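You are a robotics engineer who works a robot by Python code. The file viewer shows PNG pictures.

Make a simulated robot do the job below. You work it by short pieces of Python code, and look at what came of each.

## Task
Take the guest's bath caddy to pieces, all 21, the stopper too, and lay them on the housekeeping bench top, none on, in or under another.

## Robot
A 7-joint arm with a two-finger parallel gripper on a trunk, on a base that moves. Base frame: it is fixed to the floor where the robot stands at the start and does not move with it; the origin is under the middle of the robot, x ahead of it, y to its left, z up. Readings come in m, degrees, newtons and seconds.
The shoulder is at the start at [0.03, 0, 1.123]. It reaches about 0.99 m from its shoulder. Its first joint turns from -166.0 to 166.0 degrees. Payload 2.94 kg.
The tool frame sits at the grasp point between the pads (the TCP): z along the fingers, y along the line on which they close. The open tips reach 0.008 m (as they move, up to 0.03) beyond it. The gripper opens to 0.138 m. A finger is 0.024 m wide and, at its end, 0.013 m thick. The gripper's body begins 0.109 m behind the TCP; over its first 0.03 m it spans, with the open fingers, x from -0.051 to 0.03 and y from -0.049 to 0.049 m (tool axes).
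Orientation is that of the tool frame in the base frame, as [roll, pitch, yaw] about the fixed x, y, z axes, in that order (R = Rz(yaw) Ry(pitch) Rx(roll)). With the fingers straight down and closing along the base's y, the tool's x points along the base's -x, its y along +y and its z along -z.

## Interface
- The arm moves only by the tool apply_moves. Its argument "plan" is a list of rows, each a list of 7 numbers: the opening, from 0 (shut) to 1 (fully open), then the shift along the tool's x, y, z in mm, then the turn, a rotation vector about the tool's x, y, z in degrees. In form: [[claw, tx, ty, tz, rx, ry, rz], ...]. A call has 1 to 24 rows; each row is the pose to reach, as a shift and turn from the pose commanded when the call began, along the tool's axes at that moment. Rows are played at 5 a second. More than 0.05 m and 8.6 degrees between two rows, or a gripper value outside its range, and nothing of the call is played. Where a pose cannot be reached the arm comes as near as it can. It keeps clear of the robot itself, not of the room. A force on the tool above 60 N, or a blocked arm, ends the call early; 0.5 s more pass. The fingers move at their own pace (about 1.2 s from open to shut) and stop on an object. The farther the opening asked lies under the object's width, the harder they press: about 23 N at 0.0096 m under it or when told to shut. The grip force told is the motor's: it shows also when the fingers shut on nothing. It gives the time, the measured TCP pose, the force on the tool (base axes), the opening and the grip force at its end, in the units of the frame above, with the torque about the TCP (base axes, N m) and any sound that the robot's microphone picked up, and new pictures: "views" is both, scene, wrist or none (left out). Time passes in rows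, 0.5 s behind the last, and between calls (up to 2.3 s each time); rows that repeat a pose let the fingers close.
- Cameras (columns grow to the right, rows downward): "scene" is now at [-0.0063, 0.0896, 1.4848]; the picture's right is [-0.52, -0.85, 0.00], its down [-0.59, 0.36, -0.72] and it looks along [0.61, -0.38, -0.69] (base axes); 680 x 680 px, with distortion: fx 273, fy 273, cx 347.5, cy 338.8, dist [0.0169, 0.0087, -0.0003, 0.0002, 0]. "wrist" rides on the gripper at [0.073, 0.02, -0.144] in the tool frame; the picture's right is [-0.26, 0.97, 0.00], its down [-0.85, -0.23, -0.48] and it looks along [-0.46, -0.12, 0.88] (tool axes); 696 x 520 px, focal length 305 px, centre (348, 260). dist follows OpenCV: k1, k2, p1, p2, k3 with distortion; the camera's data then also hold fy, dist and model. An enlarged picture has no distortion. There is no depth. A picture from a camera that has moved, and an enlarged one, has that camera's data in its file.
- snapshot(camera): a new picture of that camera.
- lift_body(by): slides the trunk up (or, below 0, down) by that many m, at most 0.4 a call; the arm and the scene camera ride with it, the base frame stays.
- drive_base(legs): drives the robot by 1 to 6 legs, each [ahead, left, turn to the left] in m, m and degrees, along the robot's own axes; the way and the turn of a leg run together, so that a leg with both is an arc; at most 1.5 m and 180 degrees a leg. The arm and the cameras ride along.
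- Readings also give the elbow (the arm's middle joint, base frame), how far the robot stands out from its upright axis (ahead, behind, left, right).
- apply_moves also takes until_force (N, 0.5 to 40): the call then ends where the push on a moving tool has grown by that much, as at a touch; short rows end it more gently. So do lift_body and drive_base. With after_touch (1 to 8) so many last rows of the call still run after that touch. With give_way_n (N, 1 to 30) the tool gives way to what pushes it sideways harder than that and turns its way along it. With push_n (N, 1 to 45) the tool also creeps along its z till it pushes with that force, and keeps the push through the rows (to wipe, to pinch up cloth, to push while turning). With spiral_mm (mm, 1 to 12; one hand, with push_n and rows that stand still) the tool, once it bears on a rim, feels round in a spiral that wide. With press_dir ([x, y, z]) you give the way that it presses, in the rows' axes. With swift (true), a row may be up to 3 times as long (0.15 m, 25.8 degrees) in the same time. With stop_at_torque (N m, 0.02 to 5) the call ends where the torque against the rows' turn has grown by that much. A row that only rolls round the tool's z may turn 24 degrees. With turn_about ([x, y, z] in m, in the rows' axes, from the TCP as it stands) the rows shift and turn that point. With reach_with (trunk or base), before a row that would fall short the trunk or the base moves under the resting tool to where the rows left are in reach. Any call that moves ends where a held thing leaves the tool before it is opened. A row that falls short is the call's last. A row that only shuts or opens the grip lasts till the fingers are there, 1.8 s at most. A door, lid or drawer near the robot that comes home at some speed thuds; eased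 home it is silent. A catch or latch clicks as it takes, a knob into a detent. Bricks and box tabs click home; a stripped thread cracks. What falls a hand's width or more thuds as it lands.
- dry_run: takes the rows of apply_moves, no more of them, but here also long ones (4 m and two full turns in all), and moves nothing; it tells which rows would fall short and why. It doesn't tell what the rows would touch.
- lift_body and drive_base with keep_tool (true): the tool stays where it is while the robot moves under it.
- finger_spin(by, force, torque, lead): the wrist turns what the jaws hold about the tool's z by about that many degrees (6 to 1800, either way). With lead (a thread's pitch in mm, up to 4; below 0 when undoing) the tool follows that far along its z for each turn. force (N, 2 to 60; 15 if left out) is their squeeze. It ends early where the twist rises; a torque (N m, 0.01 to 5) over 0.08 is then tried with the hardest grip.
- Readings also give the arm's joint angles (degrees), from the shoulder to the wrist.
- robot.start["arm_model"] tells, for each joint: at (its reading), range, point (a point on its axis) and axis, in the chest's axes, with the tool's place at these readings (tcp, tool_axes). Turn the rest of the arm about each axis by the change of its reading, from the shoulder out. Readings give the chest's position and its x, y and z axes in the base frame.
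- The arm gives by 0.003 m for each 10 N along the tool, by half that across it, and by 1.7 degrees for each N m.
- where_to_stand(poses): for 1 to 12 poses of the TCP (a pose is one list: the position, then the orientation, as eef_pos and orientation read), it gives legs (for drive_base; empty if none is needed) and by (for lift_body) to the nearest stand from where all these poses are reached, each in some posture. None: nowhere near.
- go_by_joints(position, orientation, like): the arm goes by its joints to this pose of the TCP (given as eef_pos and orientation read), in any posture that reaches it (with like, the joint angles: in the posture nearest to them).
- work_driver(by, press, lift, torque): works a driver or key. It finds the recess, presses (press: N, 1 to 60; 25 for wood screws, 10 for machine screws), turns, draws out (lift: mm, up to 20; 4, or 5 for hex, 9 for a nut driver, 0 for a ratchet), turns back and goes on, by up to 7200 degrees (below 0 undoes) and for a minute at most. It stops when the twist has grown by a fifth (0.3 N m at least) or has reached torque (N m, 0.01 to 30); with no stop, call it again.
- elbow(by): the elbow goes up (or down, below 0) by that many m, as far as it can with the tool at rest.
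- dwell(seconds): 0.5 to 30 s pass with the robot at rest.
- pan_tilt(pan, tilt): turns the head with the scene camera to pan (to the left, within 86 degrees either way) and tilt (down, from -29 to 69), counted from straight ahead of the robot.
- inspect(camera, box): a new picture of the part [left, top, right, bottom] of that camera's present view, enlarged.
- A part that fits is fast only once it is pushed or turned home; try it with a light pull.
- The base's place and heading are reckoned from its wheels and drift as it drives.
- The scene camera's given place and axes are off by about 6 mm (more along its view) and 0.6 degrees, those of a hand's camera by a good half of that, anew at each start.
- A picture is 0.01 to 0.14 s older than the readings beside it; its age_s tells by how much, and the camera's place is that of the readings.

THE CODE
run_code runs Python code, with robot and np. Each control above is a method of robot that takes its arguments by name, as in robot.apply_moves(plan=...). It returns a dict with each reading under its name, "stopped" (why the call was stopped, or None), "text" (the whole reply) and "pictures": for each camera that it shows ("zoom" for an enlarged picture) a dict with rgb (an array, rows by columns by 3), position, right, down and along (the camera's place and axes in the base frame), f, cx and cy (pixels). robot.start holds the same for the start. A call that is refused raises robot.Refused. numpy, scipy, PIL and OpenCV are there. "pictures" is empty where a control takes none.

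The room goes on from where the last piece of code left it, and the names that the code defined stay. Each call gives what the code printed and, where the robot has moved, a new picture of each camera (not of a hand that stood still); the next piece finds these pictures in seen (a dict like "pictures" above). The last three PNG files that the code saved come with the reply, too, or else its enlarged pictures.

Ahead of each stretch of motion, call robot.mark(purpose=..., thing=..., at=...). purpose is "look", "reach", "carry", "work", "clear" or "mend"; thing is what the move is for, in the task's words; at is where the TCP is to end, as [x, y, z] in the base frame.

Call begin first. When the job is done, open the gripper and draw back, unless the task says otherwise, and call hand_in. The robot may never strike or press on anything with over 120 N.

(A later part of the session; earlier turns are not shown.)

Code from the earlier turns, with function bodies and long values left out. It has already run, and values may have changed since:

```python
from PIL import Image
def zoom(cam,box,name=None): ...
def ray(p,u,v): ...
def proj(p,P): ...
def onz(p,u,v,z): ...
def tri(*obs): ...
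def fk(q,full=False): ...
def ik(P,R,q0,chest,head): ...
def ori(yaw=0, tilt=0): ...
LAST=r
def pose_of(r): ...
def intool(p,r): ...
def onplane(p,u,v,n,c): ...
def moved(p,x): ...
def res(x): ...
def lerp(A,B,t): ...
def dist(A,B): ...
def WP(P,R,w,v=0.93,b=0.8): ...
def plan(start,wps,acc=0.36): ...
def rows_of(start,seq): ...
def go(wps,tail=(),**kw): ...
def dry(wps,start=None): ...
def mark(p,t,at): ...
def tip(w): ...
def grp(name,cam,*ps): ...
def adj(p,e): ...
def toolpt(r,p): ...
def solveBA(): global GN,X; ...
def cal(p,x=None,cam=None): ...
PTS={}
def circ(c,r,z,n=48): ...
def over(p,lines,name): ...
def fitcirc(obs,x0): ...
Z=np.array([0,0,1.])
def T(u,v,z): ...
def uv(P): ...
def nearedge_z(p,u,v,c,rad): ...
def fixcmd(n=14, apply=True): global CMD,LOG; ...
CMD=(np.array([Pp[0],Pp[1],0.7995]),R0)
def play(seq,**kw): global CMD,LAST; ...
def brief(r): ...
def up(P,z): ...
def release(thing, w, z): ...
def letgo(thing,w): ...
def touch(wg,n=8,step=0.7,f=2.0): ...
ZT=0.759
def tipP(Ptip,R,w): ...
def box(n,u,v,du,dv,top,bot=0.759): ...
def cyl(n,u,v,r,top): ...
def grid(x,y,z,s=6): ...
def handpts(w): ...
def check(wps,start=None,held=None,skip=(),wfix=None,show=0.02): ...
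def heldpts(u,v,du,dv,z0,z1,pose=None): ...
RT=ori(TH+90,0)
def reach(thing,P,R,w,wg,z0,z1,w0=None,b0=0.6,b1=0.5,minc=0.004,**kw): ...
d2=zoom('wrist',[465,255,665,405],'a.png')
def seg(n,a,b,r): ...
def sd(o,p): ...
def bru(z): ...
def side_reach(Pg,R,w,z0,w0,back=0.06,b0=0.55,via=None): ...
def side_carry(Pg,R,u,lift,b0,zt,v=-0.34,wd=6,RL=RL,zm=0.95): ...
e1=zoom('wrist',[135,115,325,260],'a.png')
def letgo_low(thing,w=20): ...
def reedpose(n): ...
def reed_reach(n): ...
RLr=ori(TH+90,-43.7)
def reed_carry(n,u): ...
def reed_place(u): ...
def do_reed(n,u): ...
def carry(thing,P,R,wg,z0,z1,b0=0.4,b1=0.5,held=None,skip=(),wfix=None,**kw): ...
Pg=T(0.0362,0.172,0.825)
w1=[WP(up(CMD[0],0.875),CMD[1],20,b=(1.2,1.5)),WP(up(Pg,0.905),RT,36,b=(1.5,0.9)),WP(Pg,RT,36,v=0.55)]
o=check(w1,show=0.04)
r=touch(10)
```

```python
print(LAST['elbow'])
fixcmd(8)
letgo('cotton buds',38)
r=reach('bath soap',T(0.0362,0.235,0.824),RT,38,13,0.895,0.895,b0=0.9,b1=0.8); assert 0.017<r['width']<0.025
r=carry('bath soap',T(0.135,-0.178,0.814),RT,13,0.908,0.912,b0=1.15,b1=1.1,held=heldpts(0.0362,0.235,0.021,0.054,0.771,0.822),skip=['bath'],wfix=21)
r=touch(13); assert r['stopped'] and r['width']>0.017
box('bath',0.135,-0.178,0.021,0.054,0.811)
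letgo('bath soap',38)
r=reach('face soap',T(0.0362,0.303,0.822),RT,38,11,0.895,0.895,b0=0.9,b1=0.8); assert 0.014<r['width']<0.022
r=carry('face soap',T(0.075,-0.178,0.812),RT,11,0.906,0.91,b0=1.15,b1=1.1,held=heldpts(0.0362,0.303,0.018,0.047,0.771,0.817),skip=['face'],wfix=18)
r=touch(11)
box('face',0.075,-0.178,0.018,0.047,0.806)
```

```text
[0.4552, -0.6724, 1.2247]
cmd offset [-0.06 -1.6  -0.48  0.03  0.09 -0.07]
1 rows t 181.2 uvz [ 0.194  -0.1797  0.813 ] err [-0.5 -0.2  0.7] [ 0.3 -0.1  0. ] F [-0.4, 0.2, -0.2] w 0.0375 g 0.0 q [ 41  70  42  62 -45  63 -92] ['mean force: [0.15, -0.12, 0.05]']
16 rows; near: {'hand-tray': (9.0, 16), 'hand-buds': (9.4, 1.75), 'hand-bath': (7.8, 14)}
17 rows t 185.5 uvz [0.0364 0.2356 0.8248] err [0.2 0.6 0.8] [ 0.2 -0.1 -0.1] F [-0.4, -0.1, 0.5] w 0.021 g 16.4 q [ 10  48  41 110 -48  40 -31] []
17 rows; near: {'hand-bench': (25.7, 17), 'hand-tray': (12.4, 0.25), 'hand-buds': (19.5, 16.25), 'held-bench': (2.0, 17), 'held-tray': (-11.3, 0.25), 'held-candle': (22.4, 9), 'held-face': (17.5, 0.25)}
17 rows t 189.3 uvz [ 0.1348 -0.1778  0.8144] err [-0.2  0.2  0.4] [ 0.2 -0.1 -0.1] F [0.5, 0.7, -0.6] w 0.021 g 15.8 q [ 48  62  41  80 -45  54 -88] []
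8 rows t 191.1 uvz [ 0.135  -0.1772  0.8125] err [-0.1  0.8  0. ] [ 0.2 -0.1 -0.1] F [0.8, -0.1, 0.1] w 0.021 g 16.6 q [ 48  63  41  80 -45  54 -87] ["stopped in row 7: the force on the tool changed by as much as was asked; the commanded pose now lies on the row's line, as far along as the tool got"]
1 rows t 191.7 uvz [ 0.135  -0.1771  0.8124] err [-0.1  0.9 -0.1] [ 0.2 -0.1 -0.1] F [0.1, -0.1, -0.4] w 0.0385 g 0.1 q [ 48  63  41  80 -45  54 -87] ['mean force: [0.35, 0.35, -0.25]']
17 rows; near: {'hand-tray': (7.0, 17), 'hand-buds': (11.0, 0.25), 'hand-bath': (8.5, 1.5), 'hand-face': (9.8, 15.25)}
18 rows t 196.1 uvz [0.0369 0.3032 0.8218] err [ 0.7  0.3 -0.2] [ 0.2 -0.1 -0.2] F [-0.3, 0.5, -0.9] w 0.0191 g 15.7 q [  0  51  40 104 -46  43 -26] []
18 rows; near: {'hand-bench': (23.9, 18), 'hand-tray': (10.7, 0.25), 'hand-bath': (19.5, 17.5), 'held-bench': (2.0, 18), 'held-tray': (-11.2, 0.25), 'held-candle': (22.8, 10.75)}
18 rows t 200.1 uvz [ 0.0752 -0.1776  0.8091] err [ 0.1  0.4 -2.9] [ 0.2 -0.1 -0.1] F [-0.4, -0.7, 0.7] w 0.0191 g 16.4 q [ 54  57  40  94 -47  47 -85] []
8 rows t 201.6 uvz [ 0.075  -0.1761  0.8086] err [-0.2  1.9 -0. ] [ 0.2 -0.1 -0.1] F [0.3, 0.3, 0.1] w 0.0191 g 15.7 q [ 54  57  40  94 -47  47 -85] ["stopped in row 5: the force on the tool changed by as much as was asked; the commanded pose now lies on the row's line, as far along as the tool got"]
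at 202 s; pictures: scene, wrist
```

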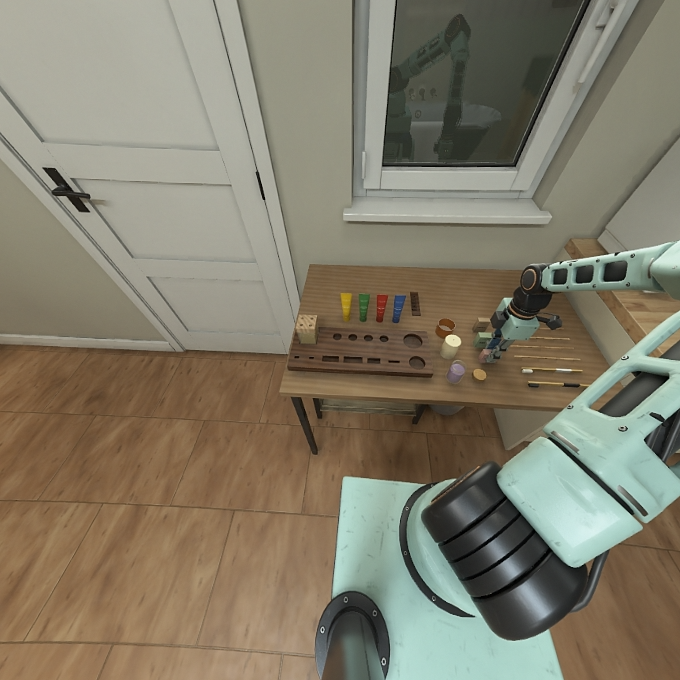

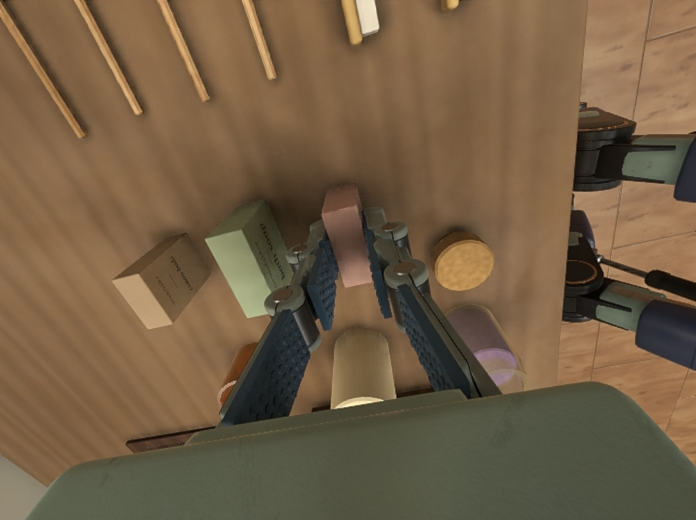

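```python
def zonvert(p,u,v,P):
    o,d=ray(cal(p),u,v); t=((P[:2]-o[:2])@d[:2])/(d[:2]@d[:2]); return (o+d*t)[2]
print(zonvert(e1,415,381,PTS['difFR']),zonvert(e1,420,290,PTS['difFR']),zonvert(e1,136,419,PTS['difBR']),zonvert(e1,145,333,PTS['difBR']))
print('plug corner',uv(tri((cal(e1),407,269),(cal(d2),408,231))[0]),uv(tri((cal(e1),191,304),(cal(d2),152,277))[0]))
zb_=zonvert(e1,420,290,PTS['difFR']); assert 0.83<zb_<0.848
letgo('face soap',38)
Pd=T(0.1163,0.380,zb_+0.002+tip(56))
r=reach('diffuser top',Pd,RT,72,44,0.895,0.925,w0=38,b0=0.9,b1=0.6); assert 0.052<r['width']<0.059
mark('work','diffuser top',Pd+Z*0.01)
r=go([WP(Pd+Z*0.010,RT,44,v=0.12)],views='both')
c4=zoom('scene',[280,300,340,360],'b.png')
```

```text
0.8596931677727142 0.8417507402816766 0.8593255205526793 0.8417941523925943
plug corner [0.0921 0.3545 0.8339] [0.1377 0.3549 0.8335]
1 rows t 202.3 uvz [ 0.075  -0.1761  0.8086] err [-0.2  1.9 -0. ] [ 0.2 -0.1 -0.1] F [-0.3, -0.5, -0.1] w 0.0383 g 0.1 q [ 54  57  40  94 -47  47 -85] ['mean force: [-0.07, -0.02, 0.07]']
18 rows; near: {'hand-bath': (9.5, 0.25), 'hand-face': (10.0, 0.25), 'hand-dif': (7.7, 17)}
19 rows t 207.0 uvz [0.1154 0.3799 0.8748] err [-0.9 -0.2  1.5] [ 0.2 -0.1 -0.2] F [0.7, 0.8, 0.0] w 0.0562 g 22.8 q [ -8  58  43  77 -41  61 -34] []
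3 rows t 207.9 uvz [0.1159 0.3809 0.8851] err [-0.5  0.8  1.8] [ 0.2  0.  -0.1] F [0.5, -0.5, 0.5] w 0.0562 g 22.5 q [ -8  57  43  77 -41  62 -34] []
at 208 s; pictures: scene, wrist, b.png
```

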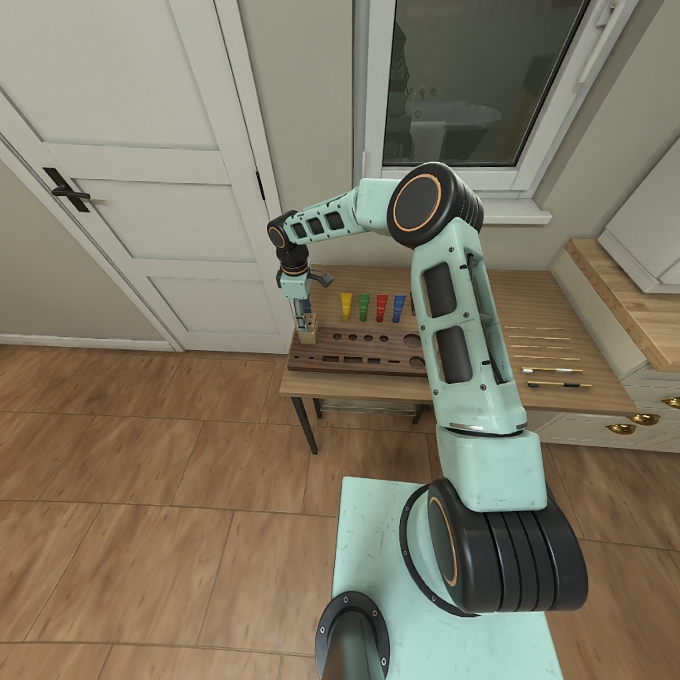

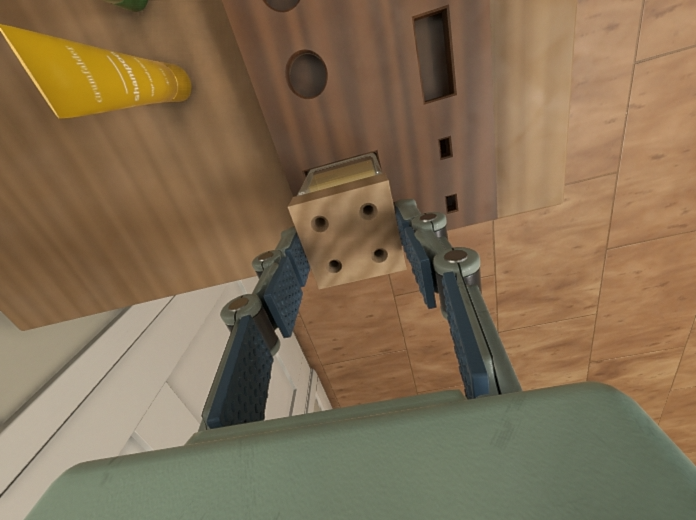

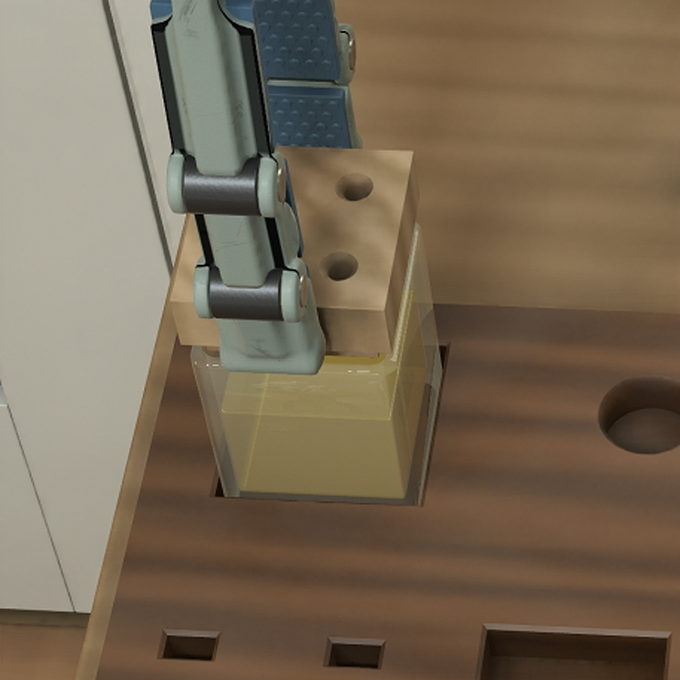

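```python
box('dif',0.116,0.380,0.056,0.056,0.842)
HT=heldpts(0.1163,0.380,0.056,0.056,0.8425,0.869)
Pp=T(-0.002,-0.215,0.801)
wps=[WP(up(CMD[0],0.912),RT,44,v=0.55,b=(0.4,1.4)),WP(up(Pp,0.90),RT,44,b=(1.3,1.2)),WP(Pp,RT,44,v=0.6)]
o=check(wps,held=HT,wfix=56,show=0.035); assert min(v[0] for k,v in o.items() if k[1] not in('bench','tray','dif'))>0.012
mark('carry','diffuser top',Pp)
r=go(wps); r=touch(44)
box('top',-0.002,-0.215,0.056,0.056,0.785)
dry([WP(T(0.215,0.345,0.87),RT,44),WP(T(0.215,0.345,0.825),RT,44)],start=(T(0.116,0.38,0.88),RT))
```

```text
19 rows; near: {'hand-bench': (12.5, 19), 'hand-face': (19.0, 18), 'hand-dif': (14.5, 0.25), 'held-bench': (1.2, 19), 'held-stopper': (33.0, 17.5), 'held-candle': (29.5, 10.75), 'held-brB': (27.1, 19), 'held-brW': (34.0, 19), 'held-dif': (3.3, 0.25)}
19 rows t 212.1 uvz [-0.0026 -0.2151  0.8011] err [-0.6 -0.1  0.1] [ 0.2 -0.1 -0.2] F [0.4, 0.4, -0.5] w 0.0562 g 22.8 q [ 63  53  38 104 -48  41 -89] []
8 rows t 213.8 uvz [-0.0023 -0.2141  0.7998] err [-0.3  0.9  0. ] [ 0.2 -0.1 -0.2] F [0.3, 0.2, 1.0] w 0.0562 g 23.4 q [ 63  53  38 104 -48  41 -89] ["stopped in row 6: the force on the tool changed by as much as was asked; the commanded pose now lies on the row's line, as far along as the tool got"]
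6 rows
every row is in reach
at 214 s; pictures: scene, wrist
```

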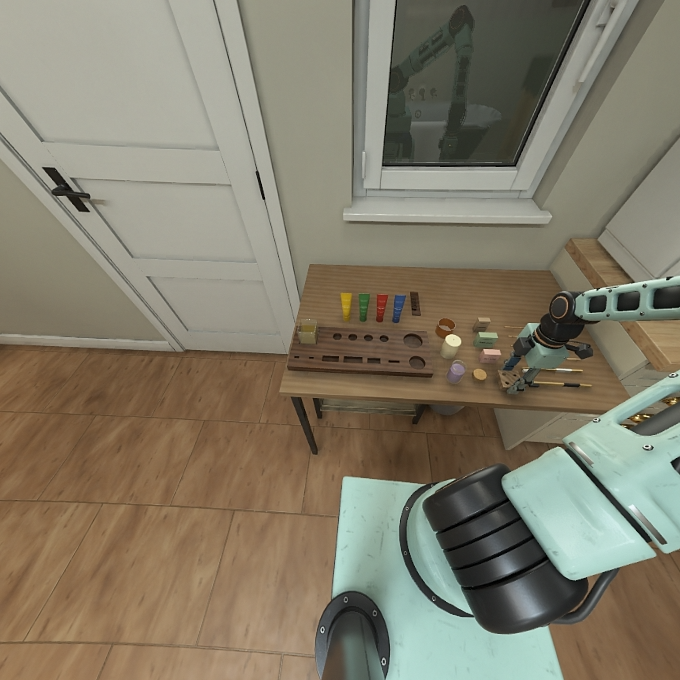

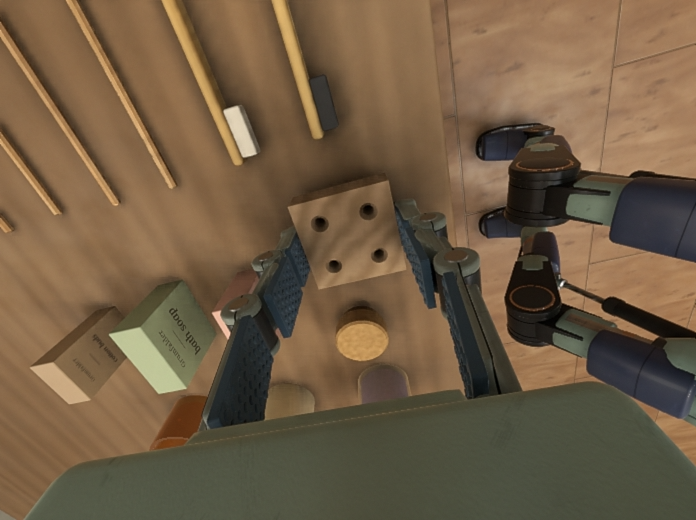

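```python
letgo('diffuser top',70)
r=reach('diffuser bottle',T(0.1163,0.380,0.836),RT,70,42,0.89,0.91,b0=1.1,b1=0.6,views='wrist'); assert 0.05<r['width']<0.059
Image.fromarray(r['pictures']['wrist']['rgb']).save('a.png')
Pp=T(0.218,0.348,0.8255)
wps=[WP(up(CMD[0],0.872),RT,42,v=0.25,b=(0.32,0.5)),WP(up(Pp,0.868),RT,42,v=0.4,b=(0.35,0.25)),WP(Pp,RT,42,v=0.25)]
o=check(wps,held=heldpts(0.1163,0.380,0.056,0.056,0.771,0.842),skip=['dif'],wfix=55,show=0.04)
mark('carry','diffuser bottle',Pp)
r=go(wps); r=touch(42,f=3.0)
box('dif',0.218,0.348,0.056,0.056,0.831)
c4=zoom('scene',[275,270,375,370],'b.png')
```

```text
1 rows t 214.3 uvz [-0.0024 -0.2141  0.7998] err [-0.4  0.9  0. ] [ 0.2 -0.1 -0.2] F [0.7, 0.2, 0.0] w 0.0703 g 0.0 q [ 63  53  38 104 -48  41 -89] ['mean force: [-0.06, -0.11, -0.21]']
20 rows; near: {'hand-bench': (15.3, 0.25), 'hand-face': (12.0, 0.25), 'hand-dif': (6.7, 18), 'hand-top': (7.0, 0.25)}
21 rows t 219.4 uvz [0.1173 0.3804 0.8368] err [1.  0.5 0.8] [ 0.2  0.  -0.1] F [-0.3, 0.3, 0.5] w 0.0559 g 22.5 q [ -9  62  41  77 -43  58 -33] []
12 rows; near: {'hand-bench': (36.9, 12), 'hand-tray': (20.6, 12), 'held-bench': (1.5, 12), 'held-tray': (-11.7, 0.25), 'held-yellow': (36.5, 10)}
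12 rows t 222.2 uvz [0.2196 0.3475 0.8251] err [ 1.6 -0.3 -0.4] [ 0.  -0.3 -0. ] F [0.6, 0.2, -2.6] w 0.0559 g 22.9 q [-11  73  40  49 -41  68 -50] []
8 rows t 224.1 uvz [0.2189 0.3492 0.8238] err [ 0.8  1.3 -0. ] [ 0.  -0.2 -0. ] F [0.4, 0.5, -1.5] w 0.0559 g 23.4 q [-11  73  39  49 -41  68 -49] ["stopped in row 7: the force on the tool changed by as much as was asked; the commanded pose now lies on the row's line, as far along as the tool got"]
at 224 s; pictures: scene, wrist, a.png, b.png
```

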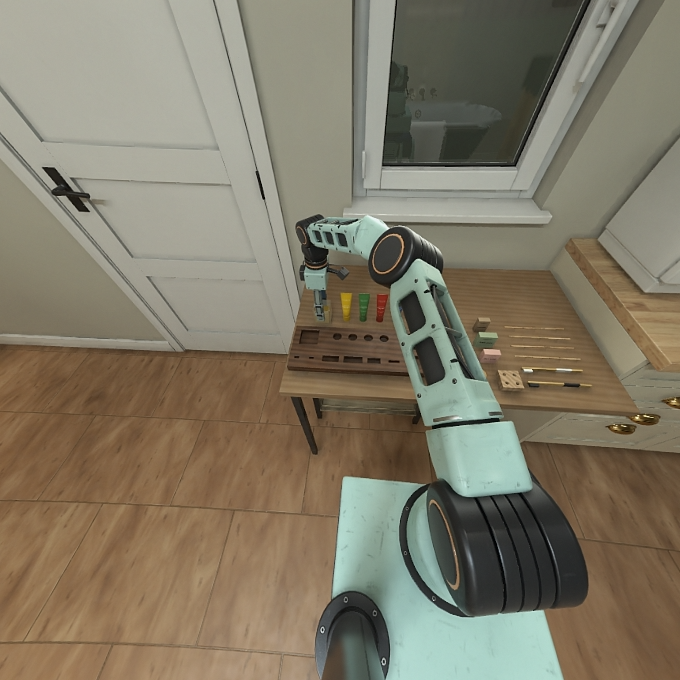

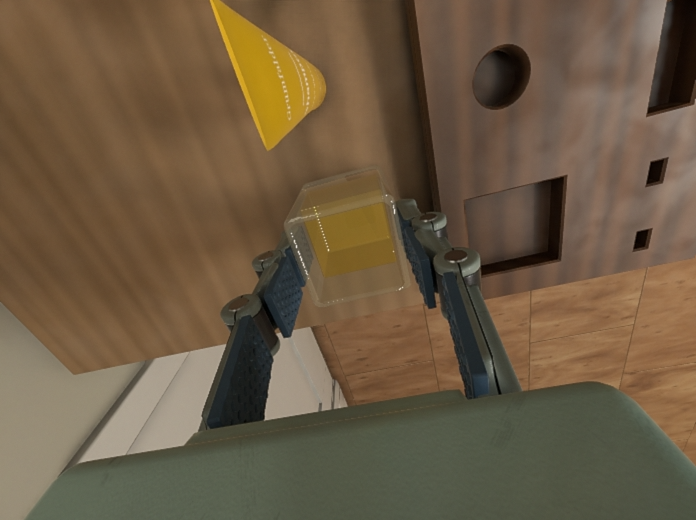

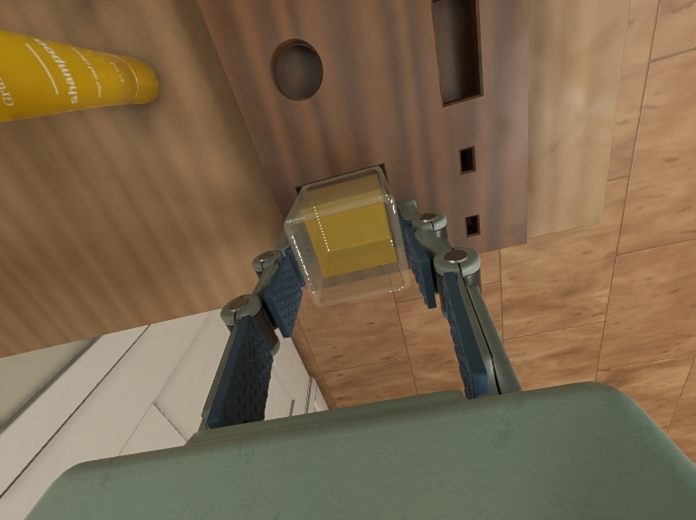

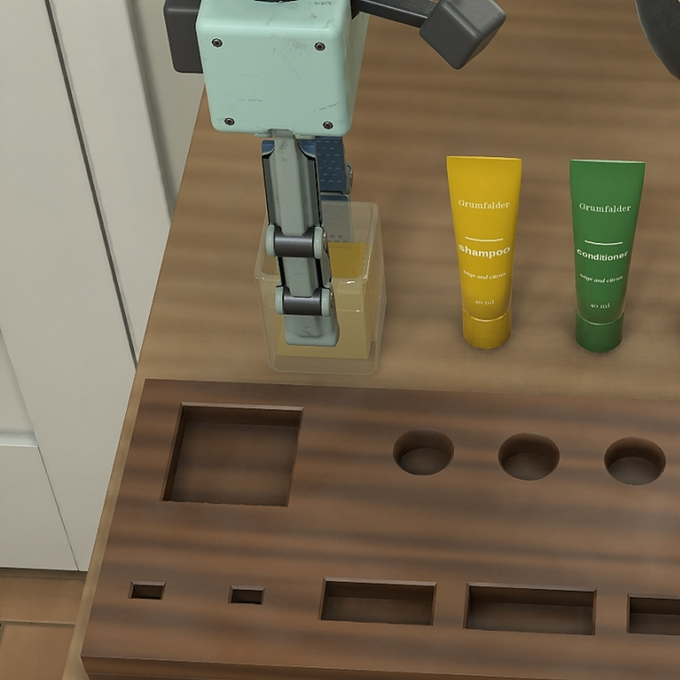

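```python
f1=zoom('scene',[465,285,615,435],'a.png')
letgo('diffuser bottle',74)
Pe=T(0.0,0.27,1.06)
wps=[WP(up(CMD[0],0.93),RT,74,v=0.7,b=(1.0,1.5)),WP(Pe,RT,138)]
o=check(wps,show=0.04); assert min(v[0] for v in o.values())>0.005
mark('clear','diffuser bottle',Pe)
r=go(wps,views='both')
f2=zoom('scene',[275,240,515,480],'b.png')
```

```text
1 rows t 225.0 uvz [0.219  0.3491 0.8239] err [0.9 1.2 0.1] [ 0.  -0.2 -0. ] F [-0.1, 0.5, 0.1] w 0.0744 g 0.0 q [-11  73  39  49 -41  68 -49] ['mean force: [-0.33, 0.05, -0.64]']
12 rows; near: {'hand-bench': (39.6, 0.25), 'hand-tray': (15.8, 0.25), 'hand-dif': (9.0, 0.25)}
12 rows t 227.9 uvz [-0.0013  0.2698  1.0586] err [-1.3 -0.3 -1.4] [ 0.3 -0.2 -0.1] F [0.6, 0.3, 0.4] w 0.1376 g 0.1 q [ 18  21  57 105 -20  64 -46] []
at 228 s; pictures: scene, wrist, a.png, b.png
```

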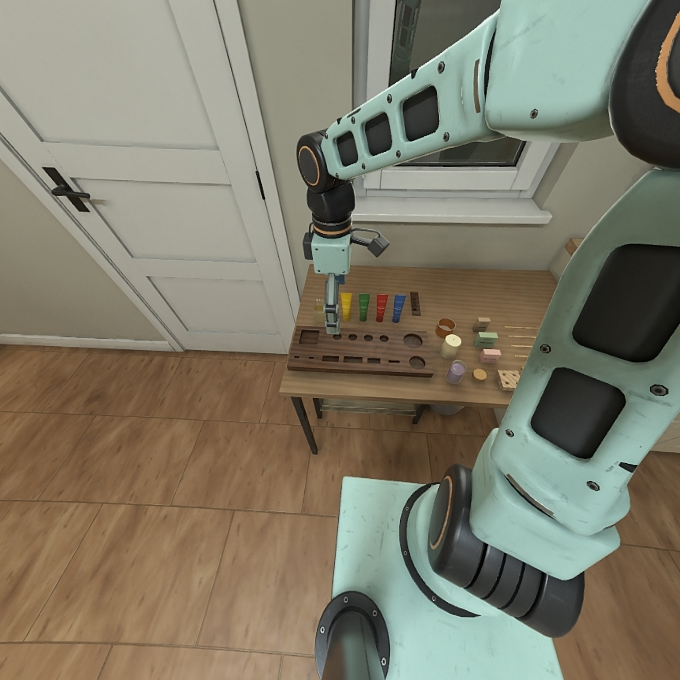

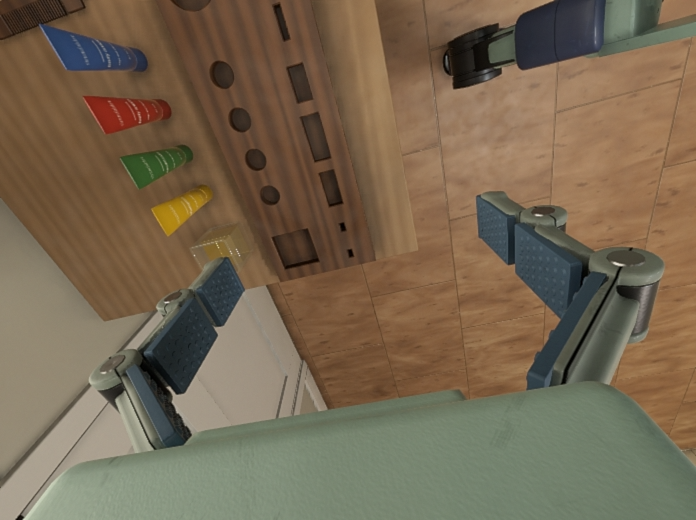

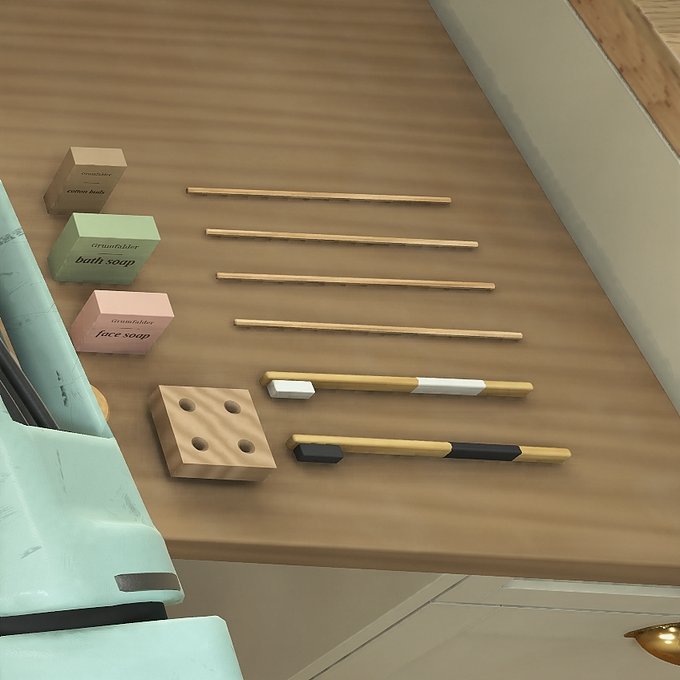

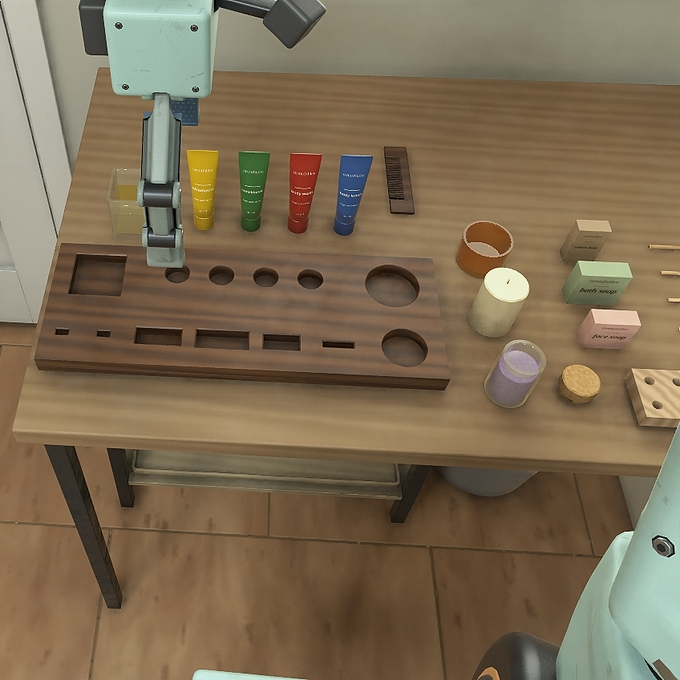

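Request:
hand_in()

```text
Handed in.
```

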